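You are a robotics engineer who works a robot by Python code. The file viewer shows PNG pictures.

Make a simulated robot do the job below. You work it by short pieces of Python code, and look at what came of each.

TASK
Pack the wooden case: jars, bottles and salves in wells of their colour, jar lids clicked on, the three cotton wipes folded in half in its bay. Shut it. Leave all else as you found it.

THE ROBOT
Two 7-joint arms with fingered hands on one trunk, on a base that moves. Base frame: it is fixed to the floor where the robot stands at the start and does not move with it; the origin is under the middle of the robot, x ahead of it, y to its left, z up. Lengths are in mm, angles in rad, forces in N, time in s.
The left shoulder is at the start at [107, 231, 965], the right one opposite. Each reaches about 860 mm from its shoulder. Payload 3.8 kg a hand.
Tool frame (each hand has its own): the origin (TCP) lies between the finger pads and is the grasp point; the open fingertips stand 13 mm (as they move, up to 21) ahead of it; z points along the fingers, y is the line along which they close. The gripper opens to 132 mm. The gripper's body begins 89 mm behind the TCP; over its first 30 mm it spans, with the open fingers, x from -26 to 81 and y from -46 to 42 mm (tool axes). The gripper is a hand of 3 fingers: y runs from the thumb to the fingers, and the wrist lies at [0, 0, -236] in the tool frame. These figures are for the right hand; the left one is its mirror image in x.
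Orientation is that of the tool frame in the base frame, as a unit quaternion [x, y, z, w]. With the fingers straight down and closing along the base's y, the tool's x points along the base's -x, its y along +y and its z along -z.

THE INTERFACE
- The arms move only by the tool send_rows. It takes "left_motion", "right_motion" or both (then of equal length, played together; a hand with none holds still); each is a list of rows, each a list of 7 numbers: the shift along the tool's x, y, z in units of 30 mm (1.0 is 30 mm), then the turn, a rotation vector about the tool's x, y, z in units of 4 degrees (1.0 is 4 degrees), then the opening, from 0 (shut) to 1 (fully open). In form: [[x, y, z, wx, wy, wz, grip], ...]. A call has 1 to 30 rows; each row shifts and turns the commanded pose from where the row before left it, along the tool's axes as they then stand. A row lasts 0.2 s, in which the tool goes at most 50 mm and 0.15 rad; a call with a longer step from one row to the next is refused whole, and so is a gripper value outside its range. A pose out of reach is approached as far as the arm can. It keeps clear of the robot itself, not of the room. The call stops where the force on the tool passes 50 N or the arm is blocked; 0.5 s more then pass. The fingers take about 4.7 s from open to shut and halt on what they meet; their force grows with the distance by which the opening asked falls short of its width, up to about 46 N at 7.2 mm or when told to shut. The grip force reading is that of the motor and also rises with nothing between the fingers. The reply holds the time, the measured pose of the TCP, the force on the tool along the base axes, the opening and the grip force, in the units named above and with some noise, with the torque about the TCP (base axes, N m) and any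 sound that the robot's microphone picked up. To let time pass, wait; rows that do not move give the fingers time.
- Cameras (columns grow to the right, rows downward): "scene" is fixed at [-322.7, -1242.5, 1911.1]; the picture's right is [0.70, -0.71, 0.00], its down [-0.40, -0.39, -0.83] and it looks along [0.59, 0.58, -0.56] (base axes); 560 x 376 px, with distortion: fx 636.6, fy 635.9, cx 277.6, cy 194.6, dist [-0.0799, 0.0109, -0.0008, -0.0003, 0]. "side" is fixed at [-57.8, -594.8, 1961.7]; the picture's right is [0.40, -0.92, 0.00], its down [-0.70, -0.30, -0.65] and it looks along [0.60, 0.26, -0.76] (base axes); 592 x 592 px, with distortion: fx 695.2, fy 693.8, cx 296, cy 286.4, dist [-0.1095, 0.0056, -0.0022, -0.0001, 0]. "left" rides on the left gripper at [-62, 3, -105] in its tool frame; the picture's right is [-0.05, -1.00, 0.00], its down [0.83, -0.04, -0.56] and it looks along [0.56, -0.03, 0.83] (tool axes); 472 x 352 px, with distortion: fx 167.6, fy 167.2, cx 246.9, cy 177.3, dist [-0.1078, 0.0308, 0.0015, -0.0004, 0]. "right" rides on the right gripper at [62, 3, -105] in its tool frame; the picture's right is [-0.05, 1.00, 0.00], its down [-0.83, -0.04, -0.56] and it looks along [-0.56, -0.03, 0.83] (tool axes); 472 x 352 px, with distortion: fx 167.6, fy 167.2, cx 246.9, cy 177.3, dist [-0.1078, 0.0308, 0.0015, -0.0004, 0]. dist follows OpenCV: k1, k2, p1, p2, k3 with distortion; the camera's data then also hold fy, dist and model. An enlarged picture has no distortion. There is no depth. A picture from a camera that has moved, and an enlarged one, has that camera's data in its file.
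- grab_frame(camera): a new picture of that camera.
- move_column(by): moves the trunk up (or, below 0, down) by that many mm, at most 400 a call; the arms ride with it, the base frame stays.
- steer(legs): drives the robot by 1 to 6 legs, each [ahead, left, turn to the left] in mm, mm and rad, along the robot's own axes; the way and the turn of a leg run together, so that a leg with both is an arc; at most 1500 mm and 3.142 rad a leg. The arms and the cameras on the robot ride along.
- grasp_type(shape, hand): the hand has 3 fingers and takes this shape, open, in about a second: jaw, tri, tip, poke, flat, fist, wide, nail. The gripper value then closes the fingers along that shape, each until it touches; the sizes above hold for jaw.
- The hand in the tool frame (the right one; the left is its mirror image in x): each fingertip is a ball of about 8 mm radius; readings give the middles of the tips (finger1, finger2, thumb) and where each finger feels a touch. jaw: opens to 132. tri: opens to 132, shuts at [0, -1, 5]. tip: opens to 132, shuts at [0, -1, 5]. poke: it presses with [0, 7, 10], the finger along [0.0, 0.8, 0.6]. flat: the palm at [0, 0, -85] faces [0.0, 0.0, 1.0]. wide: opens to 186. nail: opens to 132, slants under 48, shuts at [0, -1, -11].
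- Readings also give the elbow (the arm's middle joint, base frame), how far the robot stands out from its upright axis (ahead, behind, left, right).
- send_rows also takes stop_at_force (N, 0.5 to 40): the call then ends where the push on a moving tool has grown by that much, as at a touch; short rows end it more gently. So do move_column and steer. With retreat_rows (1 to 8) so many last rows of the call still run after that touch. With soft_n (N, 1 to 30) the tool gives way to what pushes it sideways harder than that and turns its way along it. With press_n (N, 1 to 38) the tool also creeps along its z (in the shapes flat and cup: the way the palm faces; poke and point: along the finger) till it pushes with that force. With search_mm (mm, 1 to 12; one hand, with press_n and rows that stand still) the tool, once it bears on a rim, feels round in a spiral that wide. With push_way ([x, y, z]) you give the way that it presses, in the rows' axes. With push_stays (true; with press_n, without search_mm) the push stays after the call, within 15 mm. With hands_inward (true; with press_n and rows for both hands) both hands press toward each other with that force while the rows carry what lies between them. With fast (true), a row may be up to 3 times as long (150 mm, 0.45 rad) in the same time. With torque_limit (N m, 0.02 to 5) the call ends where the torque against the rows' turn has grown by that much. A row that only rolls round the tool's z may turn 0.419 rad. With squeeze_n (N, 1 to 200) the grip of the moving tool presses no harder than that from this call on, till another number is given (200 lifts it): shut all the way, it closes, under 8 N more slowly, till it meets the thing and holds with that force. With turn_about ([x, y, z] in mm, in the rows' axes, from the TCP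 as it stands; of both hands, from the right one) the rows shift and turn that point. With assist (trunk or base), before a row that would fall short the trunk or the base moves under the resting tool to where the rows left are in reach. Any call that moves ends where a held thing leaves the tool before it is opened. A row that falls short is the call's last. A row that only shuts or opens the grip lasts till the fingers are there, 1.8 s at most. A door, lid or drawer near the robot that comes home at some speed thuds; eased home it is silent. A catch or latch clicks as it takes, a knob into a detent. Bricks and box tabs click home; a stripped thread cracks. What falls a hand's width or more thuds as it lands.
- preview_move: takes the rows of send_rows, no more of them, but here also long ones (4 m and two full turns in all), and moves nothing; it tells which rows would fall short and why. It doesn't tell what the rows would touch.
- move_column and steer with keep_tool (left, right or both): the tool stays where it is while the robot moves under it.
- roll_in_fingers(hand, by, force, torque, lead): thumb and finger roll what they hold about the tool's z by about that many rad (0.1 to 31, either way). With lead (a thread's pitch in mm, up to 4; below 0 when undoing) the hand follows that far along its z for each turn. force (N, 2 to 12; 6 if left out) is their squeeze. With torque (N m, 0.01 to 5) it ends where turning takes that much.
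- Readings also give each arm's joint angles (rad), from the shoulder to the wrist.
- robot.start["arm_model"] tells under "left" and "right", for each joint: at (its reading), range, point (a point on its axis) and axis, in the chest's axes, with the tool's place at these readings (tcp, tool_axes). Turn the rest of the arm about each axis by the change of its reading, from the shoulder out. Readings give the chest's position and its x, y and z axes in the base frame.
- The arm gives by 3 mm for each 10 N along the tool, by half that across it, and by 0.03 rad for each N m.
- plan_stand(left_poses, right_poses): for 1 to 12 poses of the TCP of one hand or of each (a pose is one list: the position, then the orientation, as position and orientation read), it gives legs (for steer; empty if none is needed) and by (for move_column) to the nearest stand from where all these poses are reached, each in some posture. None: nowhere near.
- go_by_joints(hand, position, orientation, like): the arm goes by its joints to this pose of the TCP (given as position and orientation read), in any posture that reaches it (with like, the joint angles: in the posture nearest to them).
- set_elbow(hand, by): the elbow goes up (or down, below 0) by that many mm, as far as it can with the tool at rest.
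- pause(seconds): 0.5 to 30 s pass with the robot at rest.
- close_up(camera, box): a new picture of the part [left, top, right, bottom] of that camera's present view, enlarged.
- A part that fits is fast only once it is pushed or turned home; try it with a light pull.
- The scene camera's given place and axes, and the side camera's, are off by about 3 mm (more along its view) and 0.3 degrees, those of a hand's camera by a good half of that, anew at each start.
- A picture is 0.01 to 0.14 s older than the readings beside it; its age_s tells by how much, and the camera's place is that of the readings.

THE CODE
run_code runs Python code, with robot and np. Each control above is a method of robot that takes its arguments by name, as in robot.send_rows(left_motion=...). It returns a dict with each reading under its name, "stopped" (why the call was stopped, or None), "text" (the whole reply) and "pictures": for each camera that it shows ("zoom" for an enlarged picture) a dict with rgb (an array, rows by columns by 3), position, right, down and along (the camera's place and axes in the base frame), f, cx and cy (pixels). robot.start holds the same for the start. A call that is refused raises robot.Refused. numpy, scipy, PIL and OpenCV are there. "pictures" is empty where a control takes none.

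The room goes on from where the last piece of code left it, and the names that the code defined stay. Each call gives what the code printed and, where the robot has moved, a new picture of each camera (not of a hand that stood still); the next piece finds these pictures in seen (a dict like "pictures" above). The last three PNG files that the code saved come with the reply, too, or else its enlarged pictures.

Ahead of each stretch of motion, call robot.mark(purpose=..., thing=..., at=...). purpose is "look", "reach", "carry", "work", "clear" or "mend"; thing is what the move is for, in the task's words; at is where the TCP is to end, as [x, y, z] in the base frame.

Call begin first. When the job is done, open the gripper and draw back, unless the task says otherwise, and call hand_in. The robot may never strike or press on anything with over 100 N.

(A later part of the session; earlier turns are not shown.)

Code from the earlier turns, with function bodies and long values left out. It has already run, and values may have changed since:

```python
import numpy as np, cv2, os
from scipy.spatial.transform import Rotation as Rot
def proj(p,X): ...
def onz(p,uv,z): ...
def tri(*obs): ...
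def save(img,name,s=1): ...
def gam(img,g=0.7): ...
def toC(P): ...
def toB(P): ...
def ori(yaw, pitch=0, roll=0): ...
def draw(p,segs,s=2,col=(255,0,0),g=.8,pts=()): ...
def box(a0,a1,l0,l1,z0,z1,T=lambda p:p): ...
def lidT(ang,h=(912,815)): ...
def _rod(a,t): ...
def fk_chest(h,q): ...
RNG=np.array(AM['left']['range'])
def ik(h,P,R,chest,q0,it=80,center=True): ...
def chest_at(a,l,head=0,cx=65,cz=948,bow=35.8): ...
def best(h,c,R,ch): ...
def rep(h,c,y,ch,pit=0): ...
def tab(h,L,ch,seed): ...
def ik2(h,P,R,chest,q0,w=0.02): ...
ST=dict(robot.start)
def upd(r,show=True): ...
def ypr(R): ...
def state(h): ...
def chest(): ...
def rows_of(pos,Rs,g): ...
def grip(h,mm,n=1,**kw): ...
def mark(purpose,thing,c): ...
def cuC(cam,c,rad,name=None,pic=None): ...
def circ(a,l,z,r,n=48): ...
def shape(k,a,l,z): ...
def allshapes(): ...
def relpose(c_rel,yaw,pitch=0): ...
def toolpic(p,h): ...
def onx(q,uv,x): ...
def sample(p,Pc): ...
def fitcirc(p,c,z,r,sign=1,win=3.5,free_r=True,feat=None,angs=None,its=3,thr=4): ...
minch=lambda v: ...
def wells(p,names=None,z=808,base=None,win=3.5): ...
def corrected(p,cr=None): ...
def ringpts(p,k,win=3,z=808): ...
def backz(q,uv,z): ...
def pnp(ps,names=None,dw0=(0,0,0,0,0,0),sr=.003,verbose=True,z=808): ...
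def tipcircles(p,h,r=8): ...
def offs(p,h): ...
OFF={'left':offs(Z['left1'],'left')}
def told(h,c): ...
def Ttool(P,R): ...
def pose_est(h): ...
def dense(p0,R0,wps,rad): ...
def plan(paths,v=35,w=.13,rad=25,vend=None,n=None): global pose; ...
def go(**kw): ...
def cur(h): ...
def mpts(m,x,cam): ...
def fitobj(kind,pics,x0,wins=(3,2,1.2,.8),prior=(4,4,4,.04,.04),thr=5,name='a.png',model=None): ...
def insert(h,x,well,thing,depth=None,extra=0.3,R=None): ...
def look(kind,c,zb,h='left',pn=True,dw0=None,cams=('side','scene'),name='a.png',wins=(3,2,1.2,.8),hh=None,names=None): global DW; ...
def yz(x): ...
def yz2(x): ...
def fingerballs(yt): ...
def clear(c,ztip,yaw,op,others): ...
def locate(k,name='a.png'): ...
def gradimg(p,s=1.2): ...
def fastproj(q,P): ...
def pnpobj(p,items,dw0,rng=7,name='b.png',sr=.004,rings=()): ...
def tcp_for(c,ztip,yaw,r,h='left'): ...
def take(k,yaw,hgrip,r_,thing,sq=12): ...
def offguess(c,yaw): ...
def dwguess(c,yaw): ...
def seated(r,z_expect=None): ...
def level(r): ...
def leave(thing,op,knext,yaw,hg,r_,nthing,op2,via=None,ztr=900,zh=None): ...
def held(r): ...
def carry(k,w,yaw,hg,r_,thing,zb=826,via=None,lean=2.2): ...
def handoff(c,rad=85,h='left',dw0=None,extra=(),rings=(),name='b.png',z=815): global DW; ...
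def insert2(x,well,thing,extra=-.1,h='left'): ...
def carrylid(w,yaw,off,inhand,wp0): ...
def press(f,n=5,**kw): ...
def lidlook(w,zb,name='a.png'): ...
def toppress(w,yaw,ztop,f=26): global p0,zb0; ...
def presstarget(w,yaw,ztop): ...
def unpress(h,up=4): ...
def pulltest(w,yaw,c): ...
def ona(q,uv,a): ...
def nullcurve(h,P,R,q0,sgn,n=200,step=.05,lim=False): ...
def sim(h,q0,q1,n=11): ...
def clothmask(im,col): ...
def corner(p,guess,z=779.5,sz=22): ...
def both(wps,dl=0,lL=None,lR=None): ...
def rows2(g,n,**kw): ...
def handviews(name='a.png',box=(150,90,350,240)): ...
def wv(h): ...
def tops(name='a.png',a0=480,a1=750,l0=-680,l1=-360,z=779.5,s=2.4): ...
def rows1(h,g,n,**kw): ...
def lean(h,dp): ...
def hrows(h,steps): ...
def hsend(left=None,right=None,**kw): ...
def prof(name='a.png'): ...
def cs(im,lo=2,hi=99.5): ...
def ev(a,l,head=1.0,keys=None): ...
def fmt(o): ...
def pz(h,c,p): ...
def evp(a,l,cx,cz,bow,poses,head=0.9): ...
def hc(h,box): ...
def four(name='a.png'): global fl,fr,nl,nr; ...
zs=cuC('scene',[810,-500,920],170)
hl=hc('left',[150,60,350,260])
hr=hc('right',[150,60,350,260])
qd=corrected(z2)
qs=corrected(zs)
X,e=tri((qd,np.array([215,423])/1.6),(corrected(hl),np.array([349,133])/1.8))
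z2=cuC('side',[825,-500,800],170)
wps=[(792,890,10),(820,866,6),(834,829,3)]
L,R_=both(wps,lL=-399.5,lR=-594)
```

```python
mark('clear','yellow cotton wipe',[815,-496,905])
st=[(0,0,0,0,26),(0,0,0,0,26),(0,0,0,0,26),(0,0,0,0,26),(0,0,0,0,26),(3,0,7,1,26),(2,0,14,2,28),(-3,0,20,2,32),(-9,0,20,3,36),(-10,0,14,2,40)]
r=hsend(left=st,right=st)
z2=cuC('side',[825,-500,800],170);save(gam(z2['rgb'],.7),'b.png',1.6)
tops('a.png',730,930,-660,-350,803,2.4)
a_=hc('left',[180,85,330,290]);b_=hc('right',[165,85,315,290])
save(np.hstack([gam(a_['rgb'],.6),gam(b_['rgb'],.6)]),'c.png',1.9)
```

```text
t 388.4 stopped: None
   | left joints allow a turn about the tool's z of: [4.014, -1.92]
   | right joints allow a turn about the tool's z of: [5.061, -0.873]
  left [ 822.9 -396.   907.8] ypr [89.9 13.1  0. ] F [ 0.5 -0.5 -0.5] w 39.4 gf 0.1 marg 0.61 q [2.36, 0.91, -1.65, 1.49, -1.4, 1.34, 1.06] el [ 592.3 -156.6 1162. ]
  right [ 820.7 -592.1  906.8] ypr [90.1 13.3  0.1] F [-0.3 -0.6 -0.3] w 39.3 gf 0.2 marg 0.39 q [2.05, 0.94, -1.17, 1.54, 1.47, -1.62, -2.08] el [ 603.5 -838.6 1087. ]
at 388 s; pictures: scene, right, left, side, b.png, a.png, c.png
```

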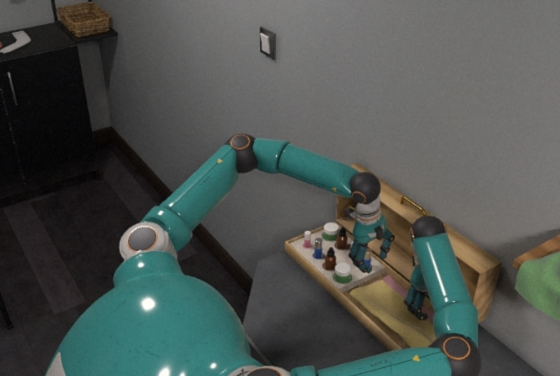

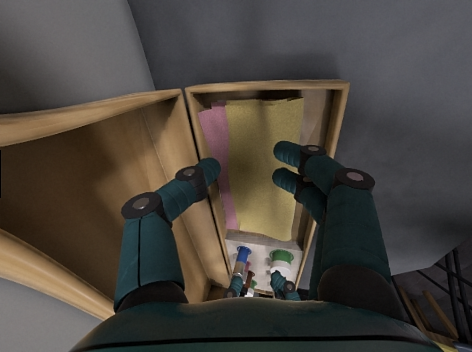

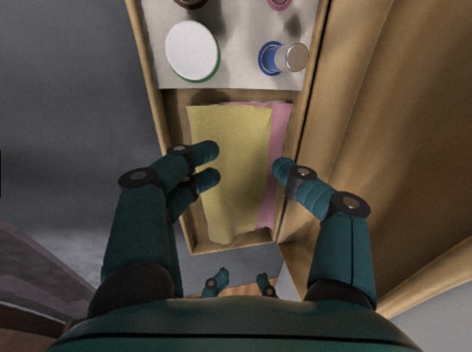

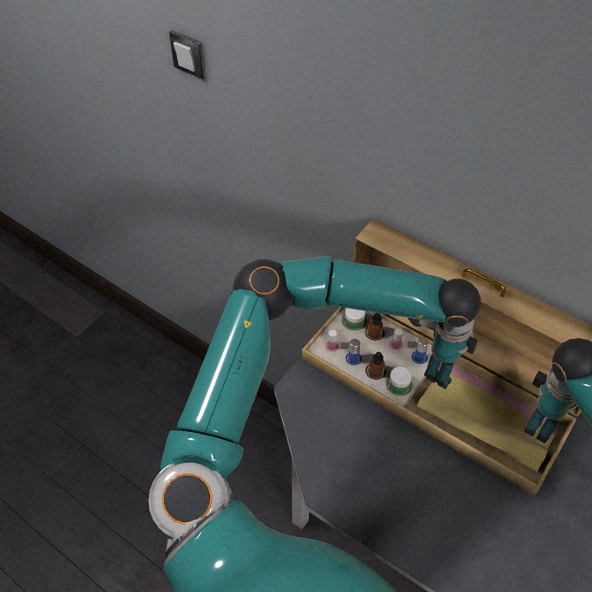

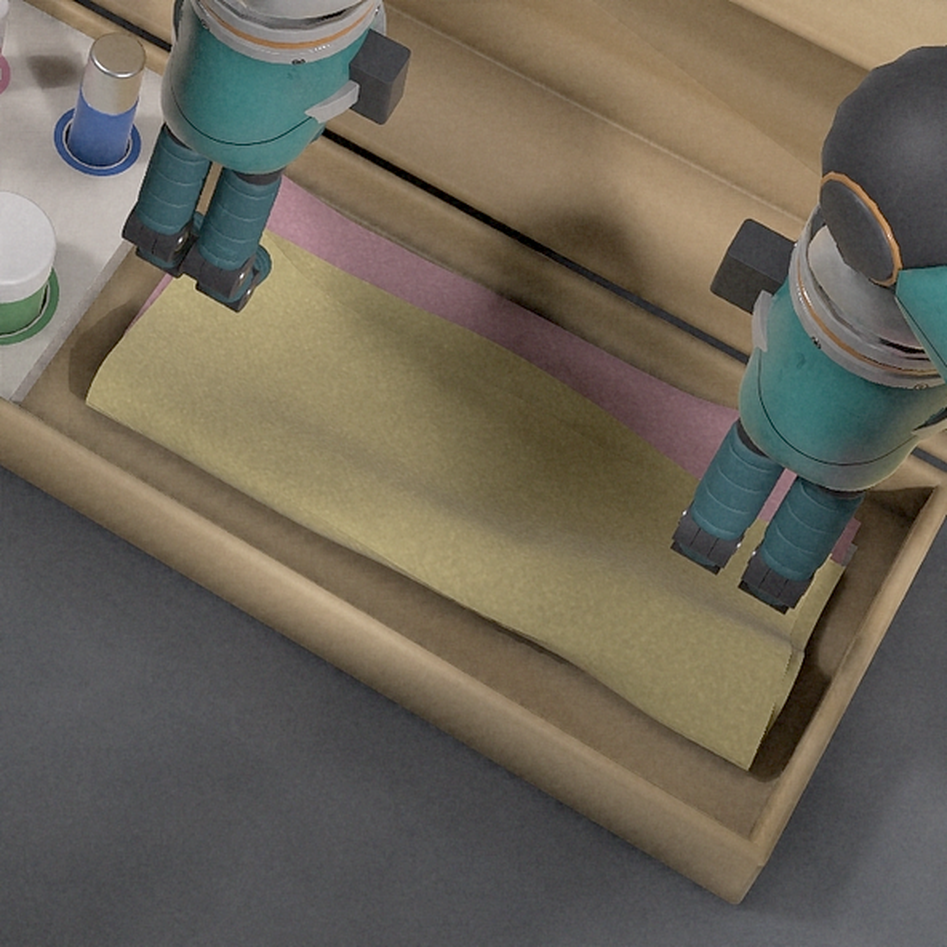

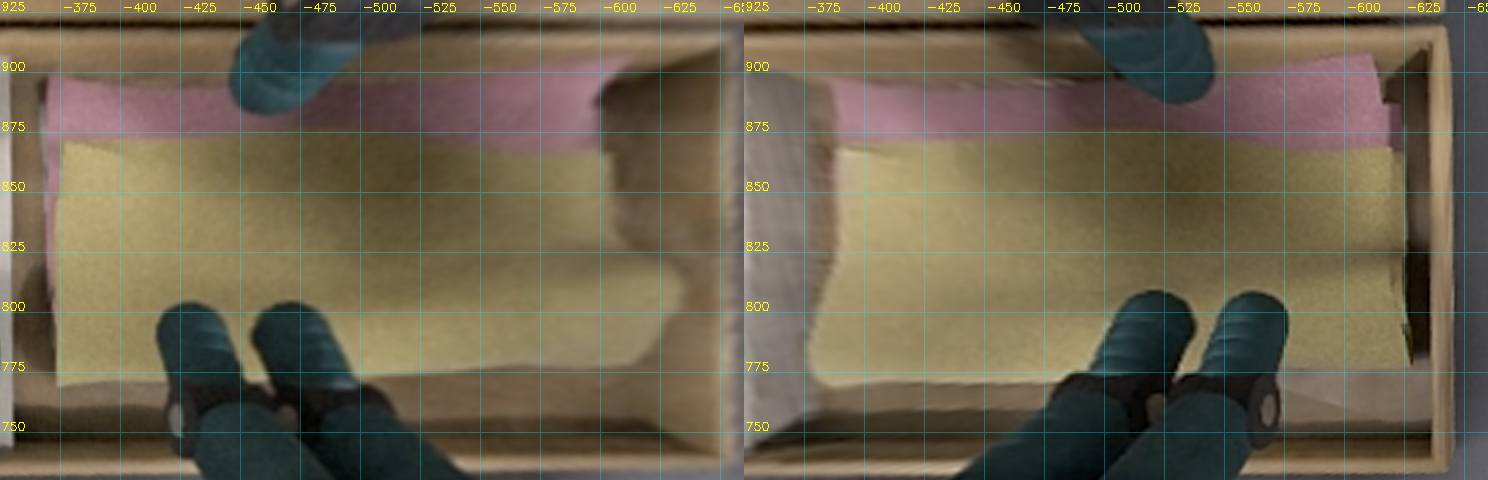

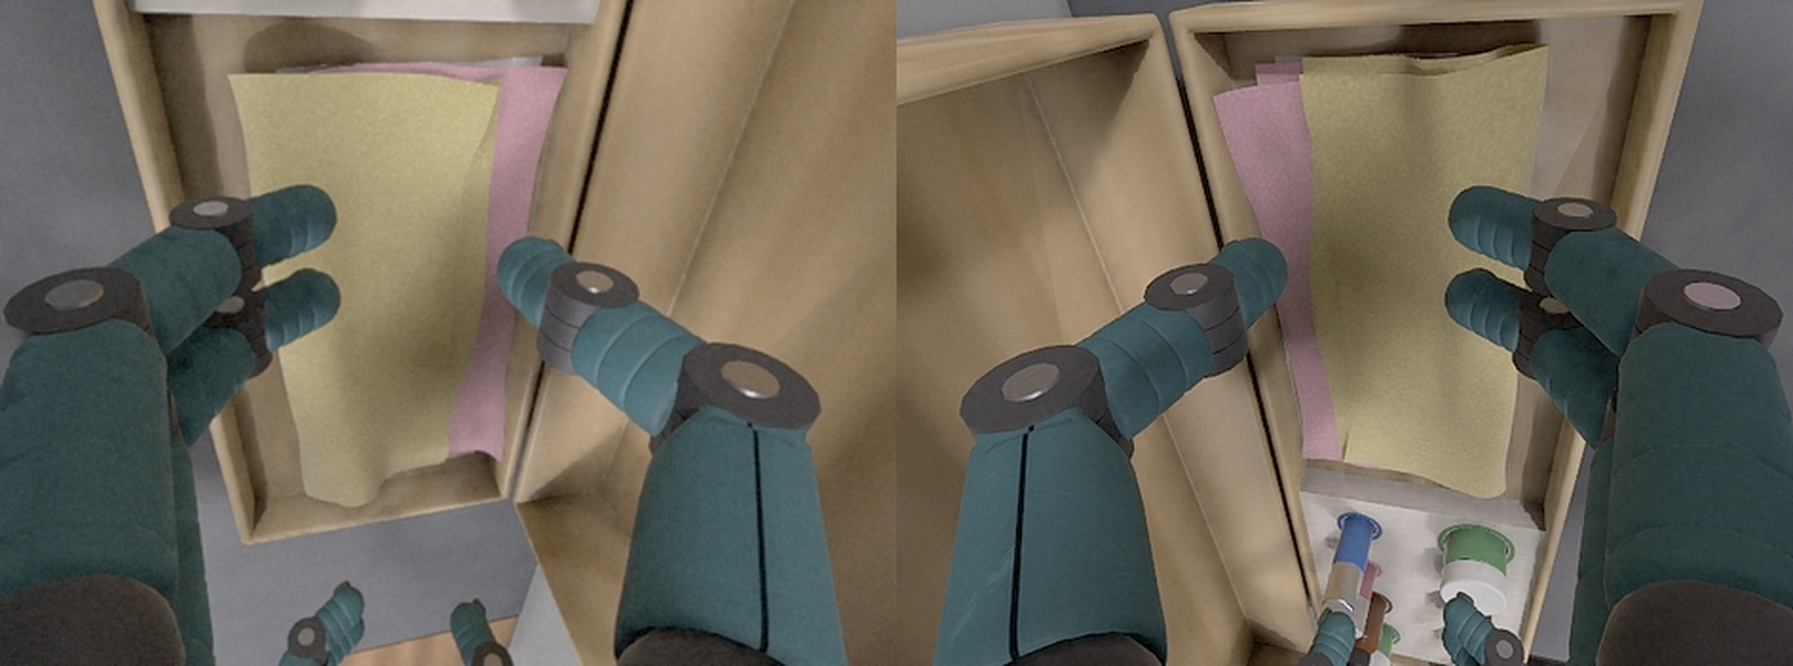

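```python
zs=cuC('scene',[945,-390,1000],75);zd=cuC('side',[945,-390,1000],75)
zw=cuC('scene',[825,-250,830],110)
save(np.hstack([cv2.resize(gam(zs['rgb'],.8),None,fx=1.6,fy=1.6,interpolation=cv2.INTER_CUBIC)[:592],gam(zd['rgb'],.8)]),'a.png',1.2)
save(gam(zw['rgb'],.8),'b.png',2)
print(zs['rgb'].shape,zd['rgb'].shape)
```

```text
(375, 560, 3) (592, 592, 3)
at 388 s; pictures: a.png, b.png
```

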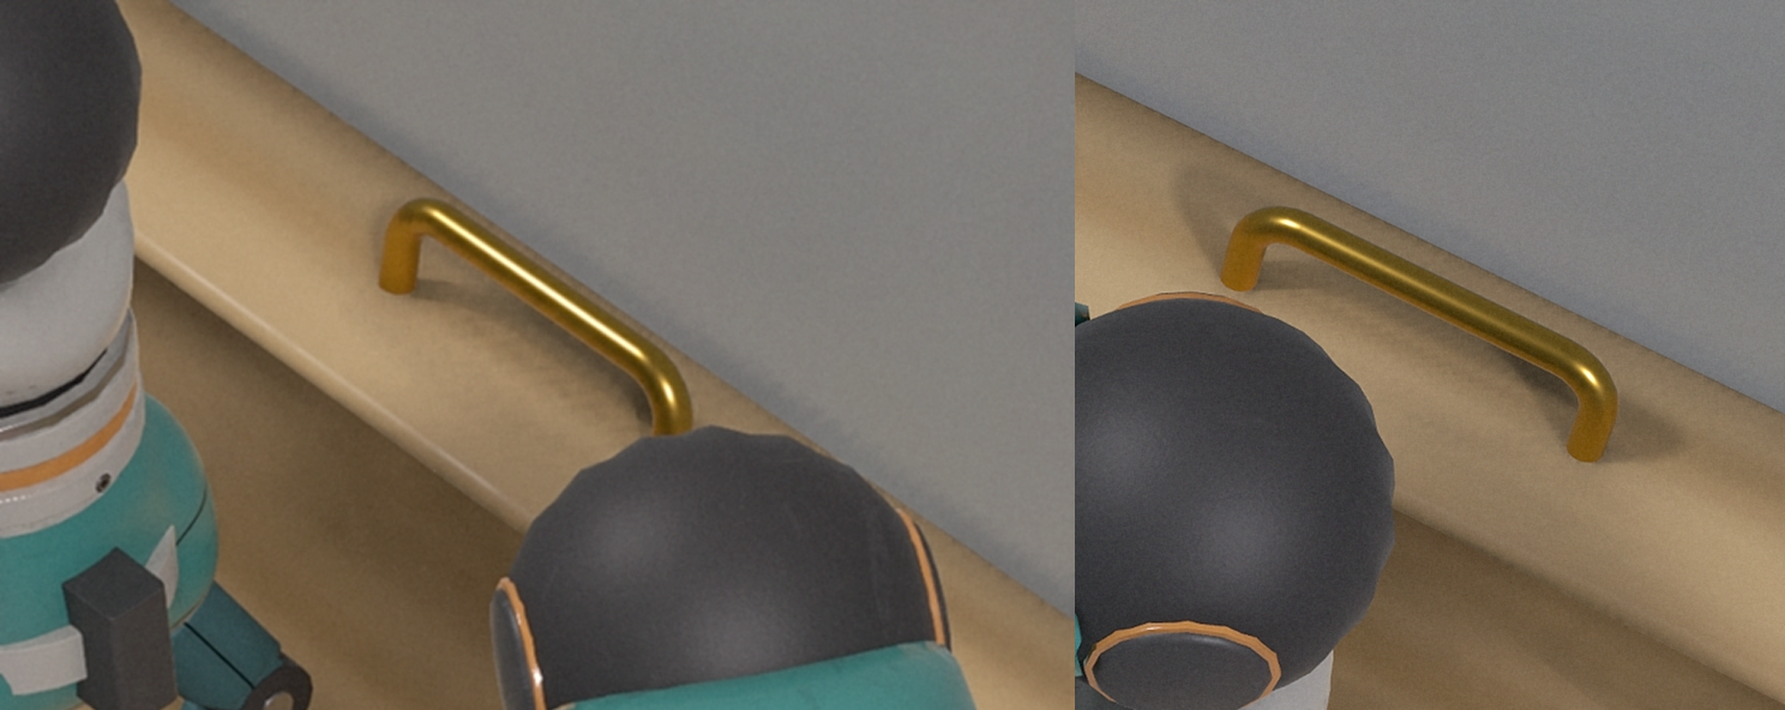

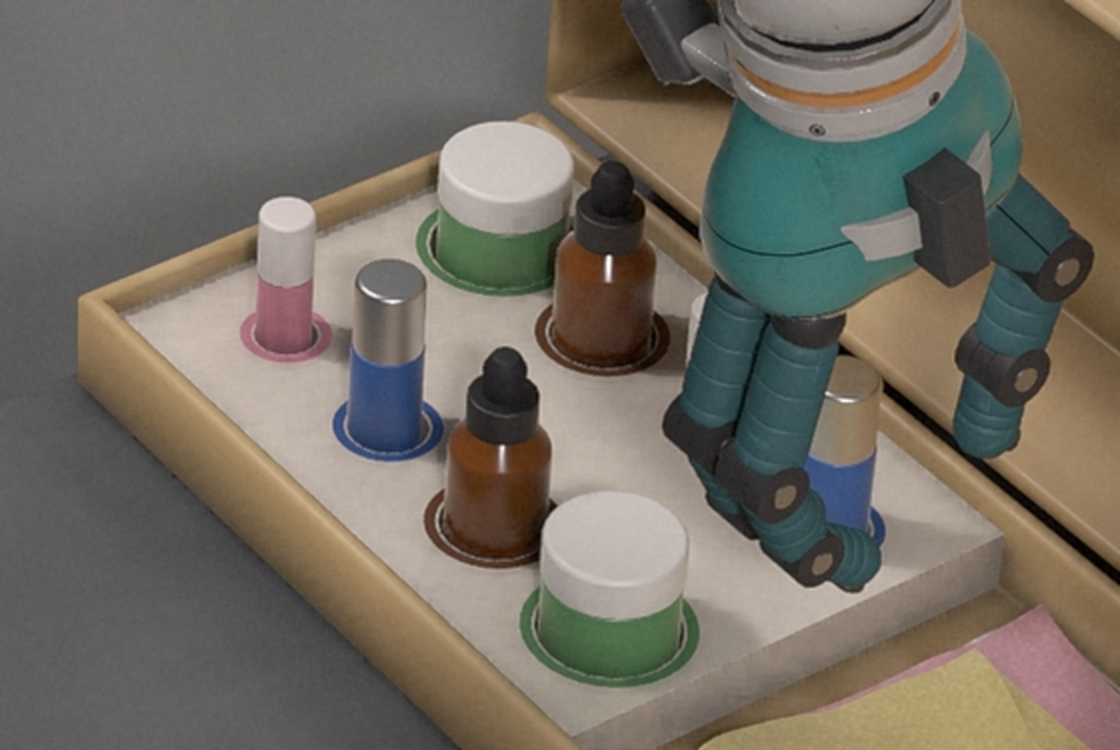

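```python
import inspect
import PIL.Image as Im
ps=robot.grab_frame(camera='scene')['pictures']['scene'];ps['cam']='scene'
pd_=robot.grab_frame(camera='side')['pictures']['side'];pd_['cam']='side'
Im.fromarray(ps['rgb']).resize((1120,752),Im.LANCZOS).save('s.png')
Im.fromarray(pd_['rgb']).resize((1184,1184),Im.LANCZOS).save('d.png')
print(zs['rgb'].shape, zd['rgb'].shape)
```

```text
(375, 560, 3) (592, 592, 3)
at 388 s; pictures: s.png, d.png
```

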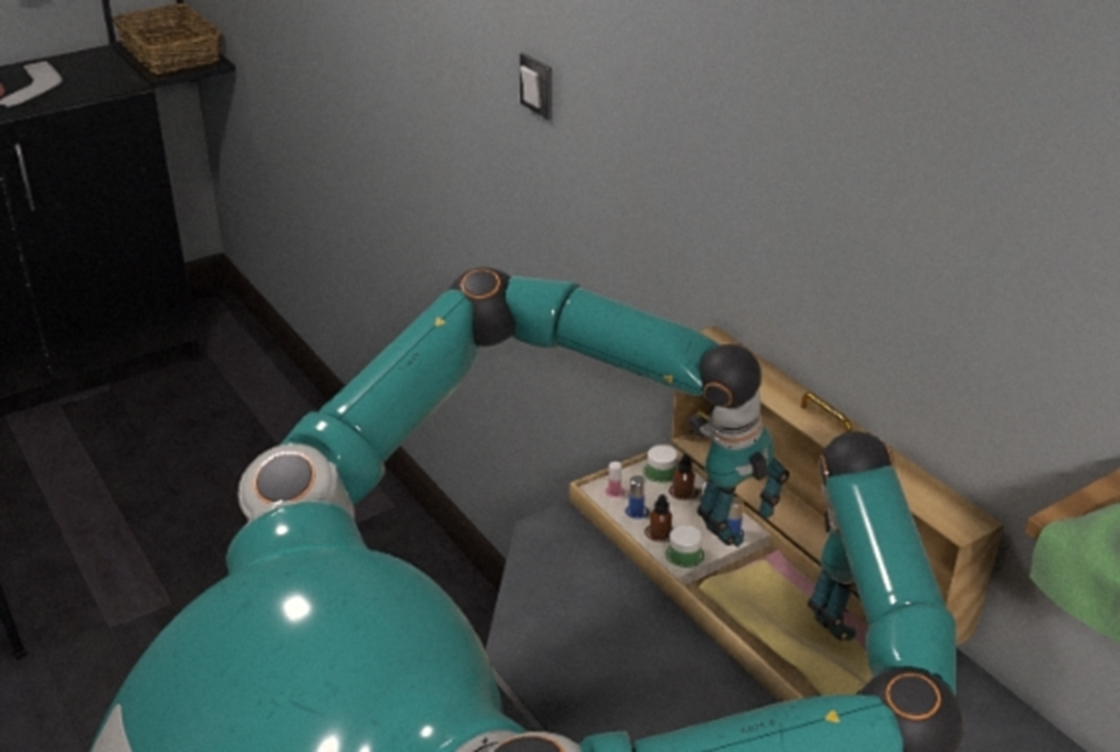

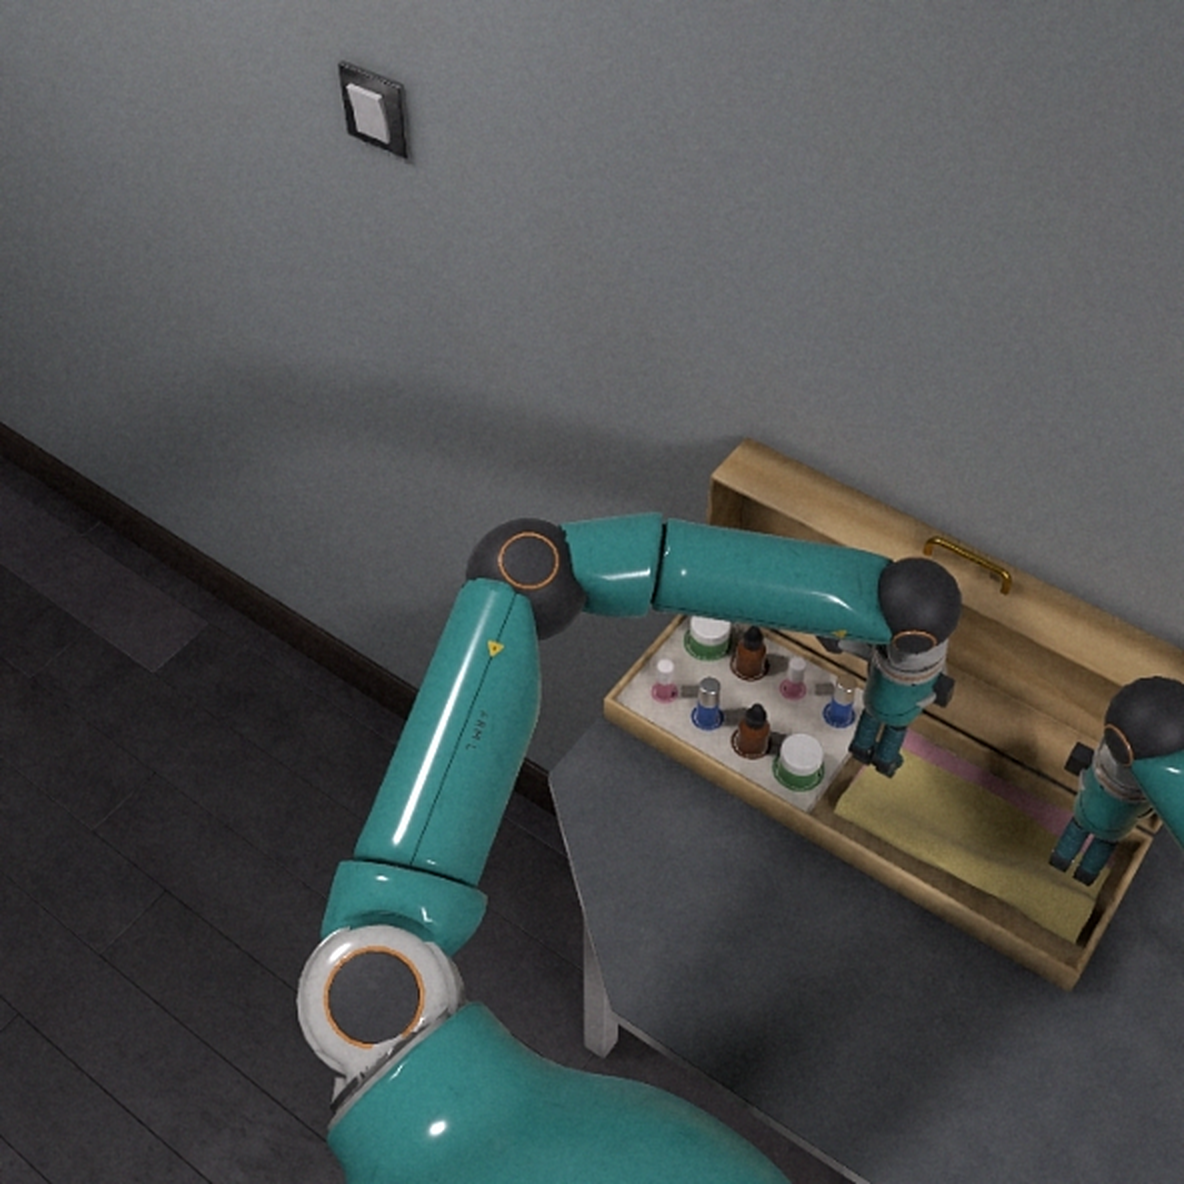

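```python
Zs,Zd=corrected(zs),corrected(zd)
for nm,a,b in(('left foot',(207,149),(137,233)),('bar left',(227,111),(183,186)),('bar right',(333,185),(408,294))):
    X,e=tri((Zs,a),(Zd,b));print(nm,toC(X).round(1),e.round(1))
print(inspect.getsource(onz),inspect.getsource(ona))
for zz in (986,991):
    print(zz,[np.round(onz(Zd,uv,zz),1) for uv in((137,233),(426,377))])
Im.fromarray(zs['rgb']).resize((1120,750),Im.LANCZOS).save('zs.png')
Im.fromarray(zd['rgb']).resize((1184,1184),Im.LANCZOS).save('zd.png')
```

```text
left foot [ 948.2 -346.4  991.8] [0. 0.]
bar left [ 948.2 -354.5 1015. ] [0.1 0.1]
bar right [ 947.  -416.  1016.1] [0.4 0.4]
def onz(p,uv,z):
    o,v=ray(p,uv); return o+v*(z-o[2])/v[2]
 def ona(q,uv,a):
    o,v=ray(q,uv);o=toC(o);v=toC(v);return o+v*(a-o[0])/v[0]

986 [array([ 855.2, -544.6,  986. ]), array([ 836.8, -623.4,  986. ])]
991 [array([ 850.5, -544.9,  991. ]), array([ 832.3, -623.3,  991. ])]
at 388 s; pictures: zs.png, zd.png
```

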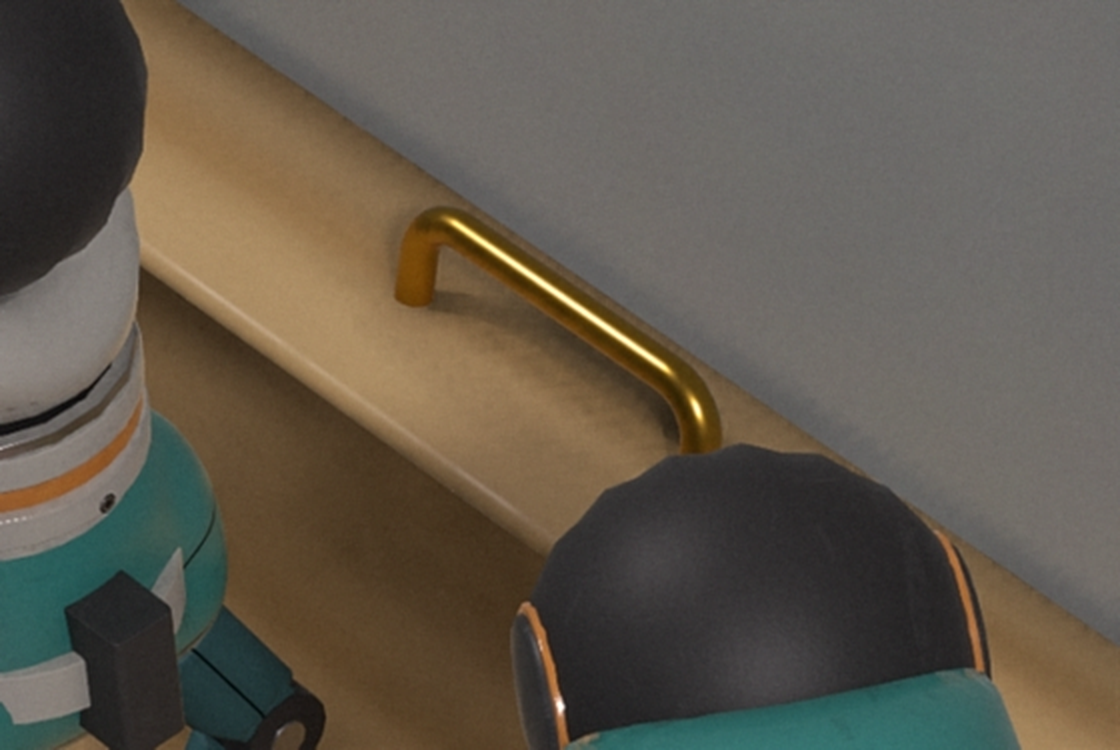

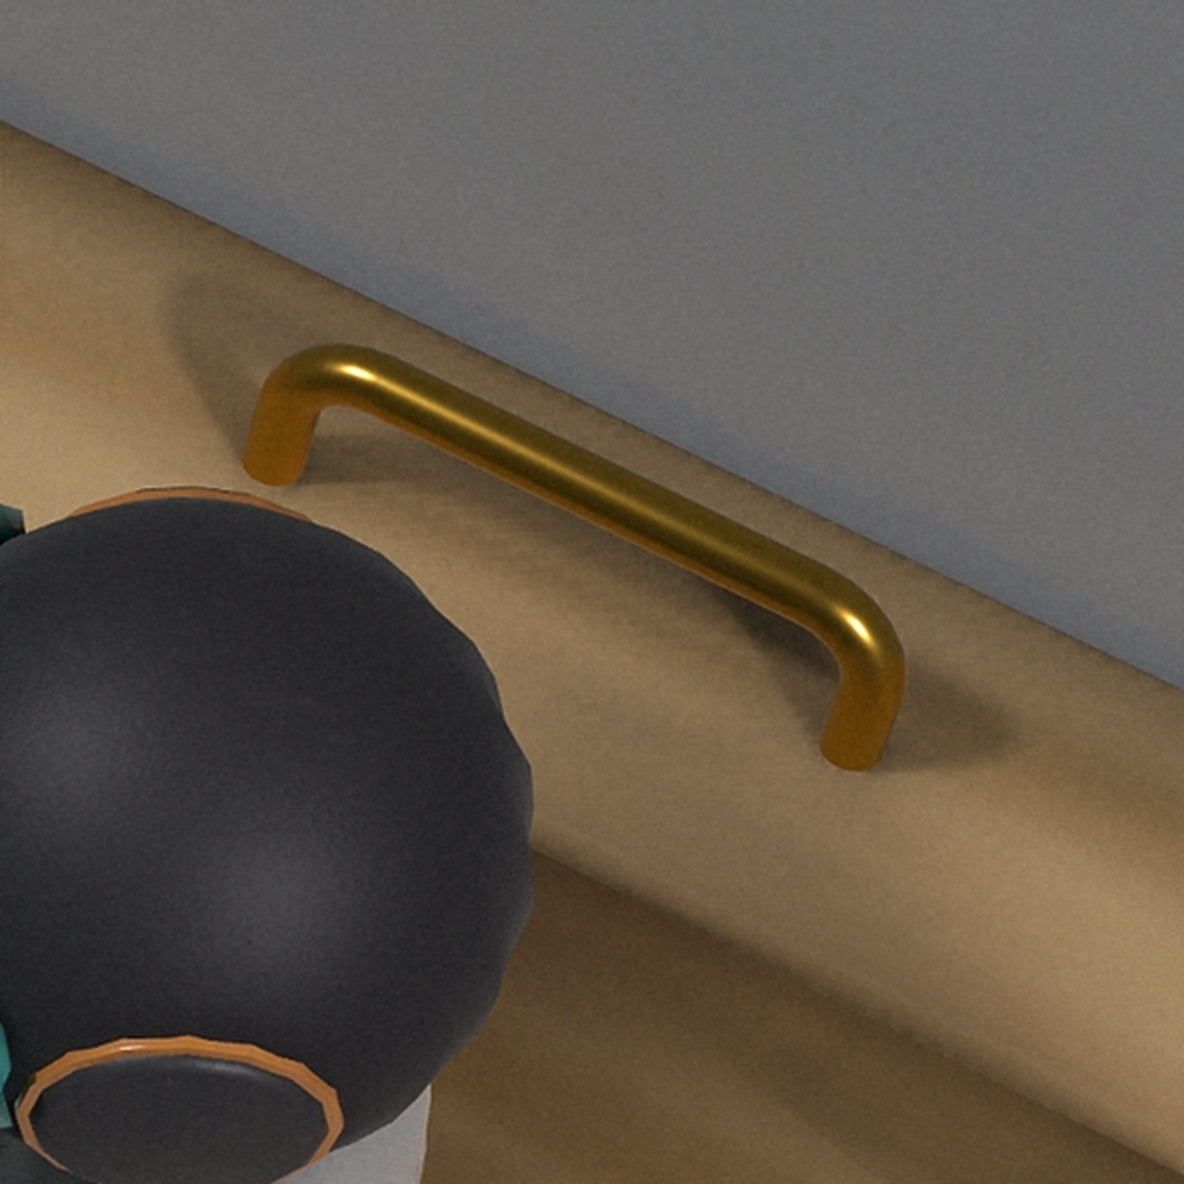

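```python
r=robot.preview_move(left_motion=[[0,0,0,0,0,0,40/132]])
print(ST.keys() if hasattr(ST,'keys') else type(ST))
```

```text
dict_keys(['stopped', 'text', 'time_s', 'left_position', 'left_orientation', 'left_wrist_force', 'left_torque', 'left_width', 'left_grip_force', 'left_shape', 'left_fingertips', 'left_joint angles', 'left_elbow', 'right_position', 'right_orientation', 'right_wrist_force', 'right_torque', 'right_width', 'right_grip_force', 'right_shape', 'right_fingertips', 'right_joint angles', 'right_elbow', 'trunk travel left (down, up)', 'robot x, y, heading', 'stands out', 'chest position', 'chest axes', 'pictures', 'arm_model', "left joints allow a turn about the tool's z of", "right joints allow a turn about the tool's z of", 'left_mean force', 'left_touch', 'right_mean force', 'stopped in row 10 (left hand)', 'stopped in row 5 (left hand)', 'heard', 'right hand out of reach, approached as far as the arm can', 'right_touch', 'stopped in row 3 (left hand)', 'stopped in row 5 (right hand)', 'stopped in row 1 (right hand)', 'stopped in row 7 (right hand)', 'stopped in row 8 (left hand)', 'stopped in row 1 (left hand)'])
at 388 s; pictures: scene, side
```

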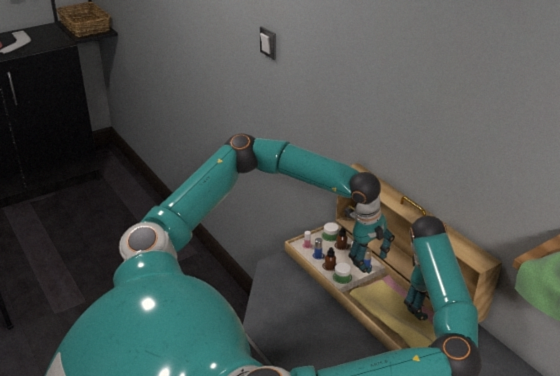

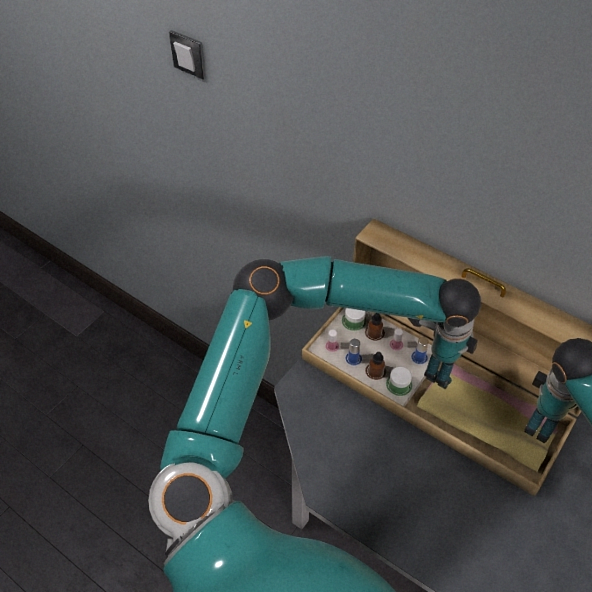

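```python
HNG=np.array([913,0,816.]);BAR0=np.array([947.7,-386,1015.5])
def barat(th): 
    o=np.array([HNG[0],BAR0[1],HNG[2]]);return Rot.from_euler('y',-th,degrees=True).apply(BAR0-o)+o
print(barat(0),barat(45),barat(90))
ch=chest();print(toC(ch[0]),RNG.round(2).tolist())
q0=np.array(ST['left_joint angles']);print(q0, np.array(ST['right_joint angles']))
for p0,p1 in((22,45),(25,50),(28,55),(28,62)):
    q=q0.copy();print(p0,p1)
    for th in(0,15,30,45,60,75,90):
        p=p0+(p1-p0)*th/90
        q,e,m,el=ik2('left',toB(told('left',barat(th))),ori(90,p),ch,q)
        print('  ',th,round(p),round(e,1),round(m,2),q.round(2).tolist(),toC(el).round())
qr=np.array(ST['right_joint angles'])
for P in((640,-660,930,13),(620,-680,950,13),(640,-640,960,20),(650,-620,950,13)):
    q,e,m,el=ik2('right',toB(P[:3]),ori(90,P[3]),ch,qr);print(P,round(e,1),round(m,2),q.round(2).tolist(),toC(el).round())
```

```text
[ 947.7 -386.  1015.5] [ 796.5 -386.   981.6] [ 713.5 -386.   850.7]
[ 257.2 -483.8 1043. ] [[-1.15, 2.97], [-0.4, 2.57], [-2.57, 2.57], [0.03, 2.51], [-2.86, 2.86], [-2.01, 2.01], [-3.0, 3.0]]
[ 2.4  0.9 -1.6  1.5 -1.4  1.3  1.1] [ 2.   0.9 -1.2  1.5  1.5 -1.6 -2.1]
22 45
   0 22 0.0 0.55 [2.41, 0.62, -1.54, 0.66, -1.44, 1.45, 0.56] [ 606. -251. 1168.]
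   15 26 0.0 0.54 [2.42, 0.86, -1.51, 1.22, -1.54, 1.42, 0.88] [ 590. -174. 1182.]
   30 30 0.0 0.57 [2.38, 1.0, -1.43, 1.59, -1.66, 1.44, 1.12] [ 577. -130. 1176.]
   45 34 0.0 0.58 [2.36, 1.09, -1.44, 1.89, -1.76, 1.42, 1.34] [ 566. -103. 1172.]
   60 37 0.0 0.39 [2.31, 1.13, -1.46, 2.13, -1.91, 1.43, 1.56] [ 563.  -90. 1160.]
   75 41 0.0 0.21 [2.32, 1.11, -1.61, 2.3, -2.09, 1.4, 1.79] [ 566.  -94. 1157.]
   90 45 0.0 0.13 [2.36, 1.02, -1.86, 2.39, -2.33, 1.38, 2.06] [ 579. -119. 1159.]
25 50
   0 25 0.0 0.57 [2.4, 0.68, -1.51, 0.8, -1.51, 1.41, 0.65] [ 605. -230. 1168.]
   15 29 0.0 0.57 [2.4, 0.89, -1.46, 1.3, -1.62, 1.4, 0.94] [ 589. -163. 1177.]
   30 33 0.0 0.57 [2.4, 1.03, -1.46, 1.66, -1.71, 1.39, 1.18] [ 573. -124. 1180.]
   45 38 0.0 0.56 [2.37, 1.11, -1.47, 1.95, -1.83, 1.4, 1.41] [ 562. -100. 1175.]
   60 42 0.0 0.33 [2.32, 1.13, -1.5, 2.19, -2.0, 1.42, 1.63] [ 562.  -89. 1162.]
   75 46 0.0 0.16 [2.35, 1.1, -1.69, 2.35, -2.21, 1.41, 1.89] [ 567.  -99. 1163.]
   90 50 0.0 0.09 [2.4, 0.97, -1.96, 2.42, -2.45, 1.42, 2.18] [ 583. -134. 1167.]
28 55
   0 28 0.0 0.56 [2.4, 0.73, -1.53, 0.92, -1.54, 1.36, 0.72] [ 602. -214. 1171.]
   15 32 0.0 0.57 [2.4, 0.92, -1.48, 1.38, -1.67, 1.36, 1.0] [ 586. -154. 1178.]
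   30 37 0.0 0.58 [2.39, 1.05, -1.47, 1.72, -1.79, 1.37, 1.24] [ 571. -117. 1178.]
   45 42 0.0 0.5 [2.37, 1.12, -1.48, 2.01, -1.92, 1.39, 1.47] [ 561.  -96. 1173.]
   60 46 0.0 0.27 [2.33, 1.13, -1.53, 2.24, -2.1, 1.43, 1.7] [ 562.  -90. 1163.]
   75 50 0.0 0.12 [2.39, 1.07, -1.78, 2.39, -2.32, 1.43, 1.99] [ 568. -108. 1171.]
   90 55 0.0 0.07 [2.44, 0.91, -2.06, 2.45, -2.55, 1.47, 2.31] [ 588. -155. 1173.]
28 62
   0 28 0.0 0.56 [2.4, 0.73, -1.53, 0.92, -1.54, 1.36, 0.72] [ 602. -214. 1171.]
   15 34 0.0 0.61 [2.36, 0.93, -1.42, 1.4, -1.73, 1.39, 1.02] [ 588. -150. 1169.]
   30 39 0.0 0.61 [2.34, 1.05, -1.41, 1.76, -1.86, 1.39, 1.27] [ 573. -113. 1168.]
   45 45 0.0 0.45 [2.31, 1.12, -1.43, 2.06, -2.02, 1.43, 1.51] [ 564.  -92. 1161.]
   60 51 0.0 0.22 [2.35, 1.13, -1.59, 2.29, -2.21, 1.44, 1.79] [ 562.  -92. 1166.]
   75 56 0.0 0.08 [2.45, 1.02, -1.91, 2.43, -2.45, 1.47, 2.13] [ 572. -125. 1183.]
   90 62 0.1 0.05 [2.49, 0.78, -2.21, 2.46, -2.67, 1.57, 2.5] [ 595. -193. 1181.]
(640, -660, 930, 13) 0.0 0.21 [2.31, 1.43, -1.4, 2.31, 1.74, -1.48, -1.74] [ 504. -947. 1163.]
(620, -680, 950, 13) 0.0 0.16 [2.31, 1.52, -1.32, 2.36, 1.81, -1.54, -1.77] [ 480. -966. 1163.]
(640, -640, 960, 20) 0.0 0.16 [2.36, 1.38, -1.33, 2.35, 1.7, -1.53, -1.63] [ 511. -935. 1174.]
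(650, -620, 950, 13) 0.0 0.3 [2.39, 1.29, -1.42, 2.21, 1.78, -1.5, -1.69] [ 531. -912. 1180.]
at 388 s; pictures: none, as the robot has not moved
```

```python
def zdir(p): return np.array([np.sin(np.radians(p)),0,-np.cos(np.radians(p))])
G0=told('left',BAR0);PRE=G0-36*zdir(25);print(G0,PRE)
kw=dict(left=[((835,-392,1000),ori(90,18)),((880,-384,1066),ori(90,24)),(PRE,ori(90,25))],
        right=[((775,-605,935),ori(90,13)),((705,-625,945),ori(90,13)),((650,-640,945),ori(90,13))],gl=26,v=[32,30,20],rad=40)
go(**kw,preview=True)
mark('reach','handle of the case lid',G0)
r=go(**kw)
```

```text
[ 953.2 -383.  1019.5] [ 938.  -383.  1052.1]
11 rows; every row is in reach
left fingertips at the last pose, as now bent (base frame): [[812.0, -562.0, 1035.0], [806.0, -585.0, 1036.0], [859.0, -585.0, 1061.0]]
right fingertips at the last pose, as now bent (base frame): [[466.0, -772.0, 935.0], [472.0, -748.0, 935.0], [523.0, -772.0, 949.0]]
t 391.0 stopped: None
   | left joints allow a turn about the tool's z of: [3.665, -2.269]
   | right joints allow a turn about the tool's z of: [4.712, -1.222]
  left [ 937.9 -382.8 1052. ] ypr [90.  24.7 -0.2] F [ 0.2 -0.6  0. ] w 25.7 gf 0.0 marg 0.48 q [2.49, 0.7, -1.59, 0.83, -1.41, 1.44, 0.65] el [ 593.8 -226.9 1192.9]
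  right [ 650.1 -639.7  946.5] ypr [89.9 12.8 -0.1] F [ 0.  -0.9 -0.3] w 39.4 gf 0.0 marg 0.29 q [2.05, 1.28, -1.02, 2.22, 1.71, -1.71, -1.7] el [ 542.2 -926.8 1118. ]
at 391 s; pictures: scene, right, left, side
```

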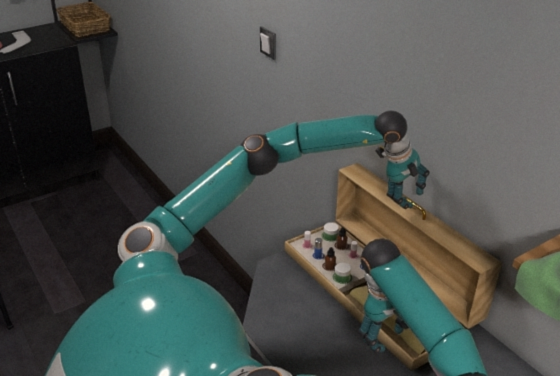

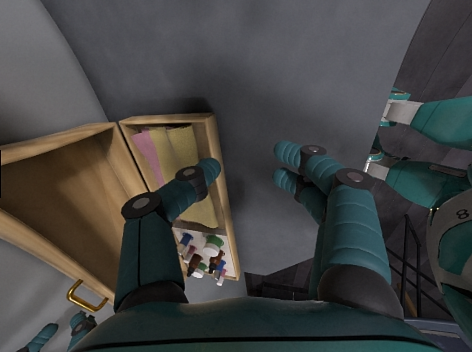

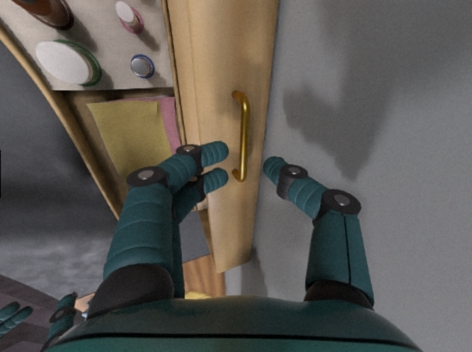

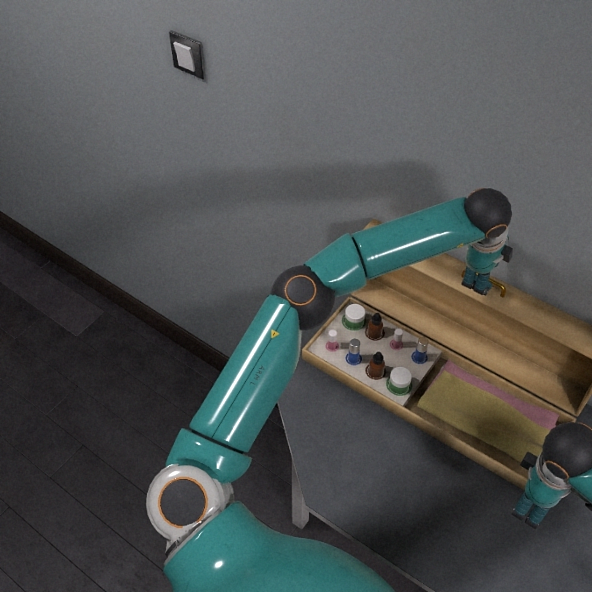

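```python
zh=hc('left',[170,70,320,210])
im=Im.fromarray(zh['rgb']).resize((zh['rgb'].shape[1]*2,zh['rgb'].shape[0]*2),Im.LANCZOS)
from PIL import ImageDraw
d=ImageDraw.Draw(im)
for P in([948.2,-346.4,991.8],[948.2,-354.5,1015],[947,-416,1016.1],[947,-426,991.8]):
    u=proj(zh,toB(P))*2;print(u/2);d.ellipse([u[0]-3,u[1]-3,u[0]+3,u[1]+3],outline=(255,0,0))
im.save('h.png')
zc=cuC('side',(825,-385,815),290)
Im.fromarray(zc['rgb']).resize((1184,1184),Im.LANCZOS).save('c.png')
```

```text
[205.4  84.8]
[228.8 121.9]
[222.  270.6]
[202.5 261.6]
at 391 s; pictures: h.png, c.png
```

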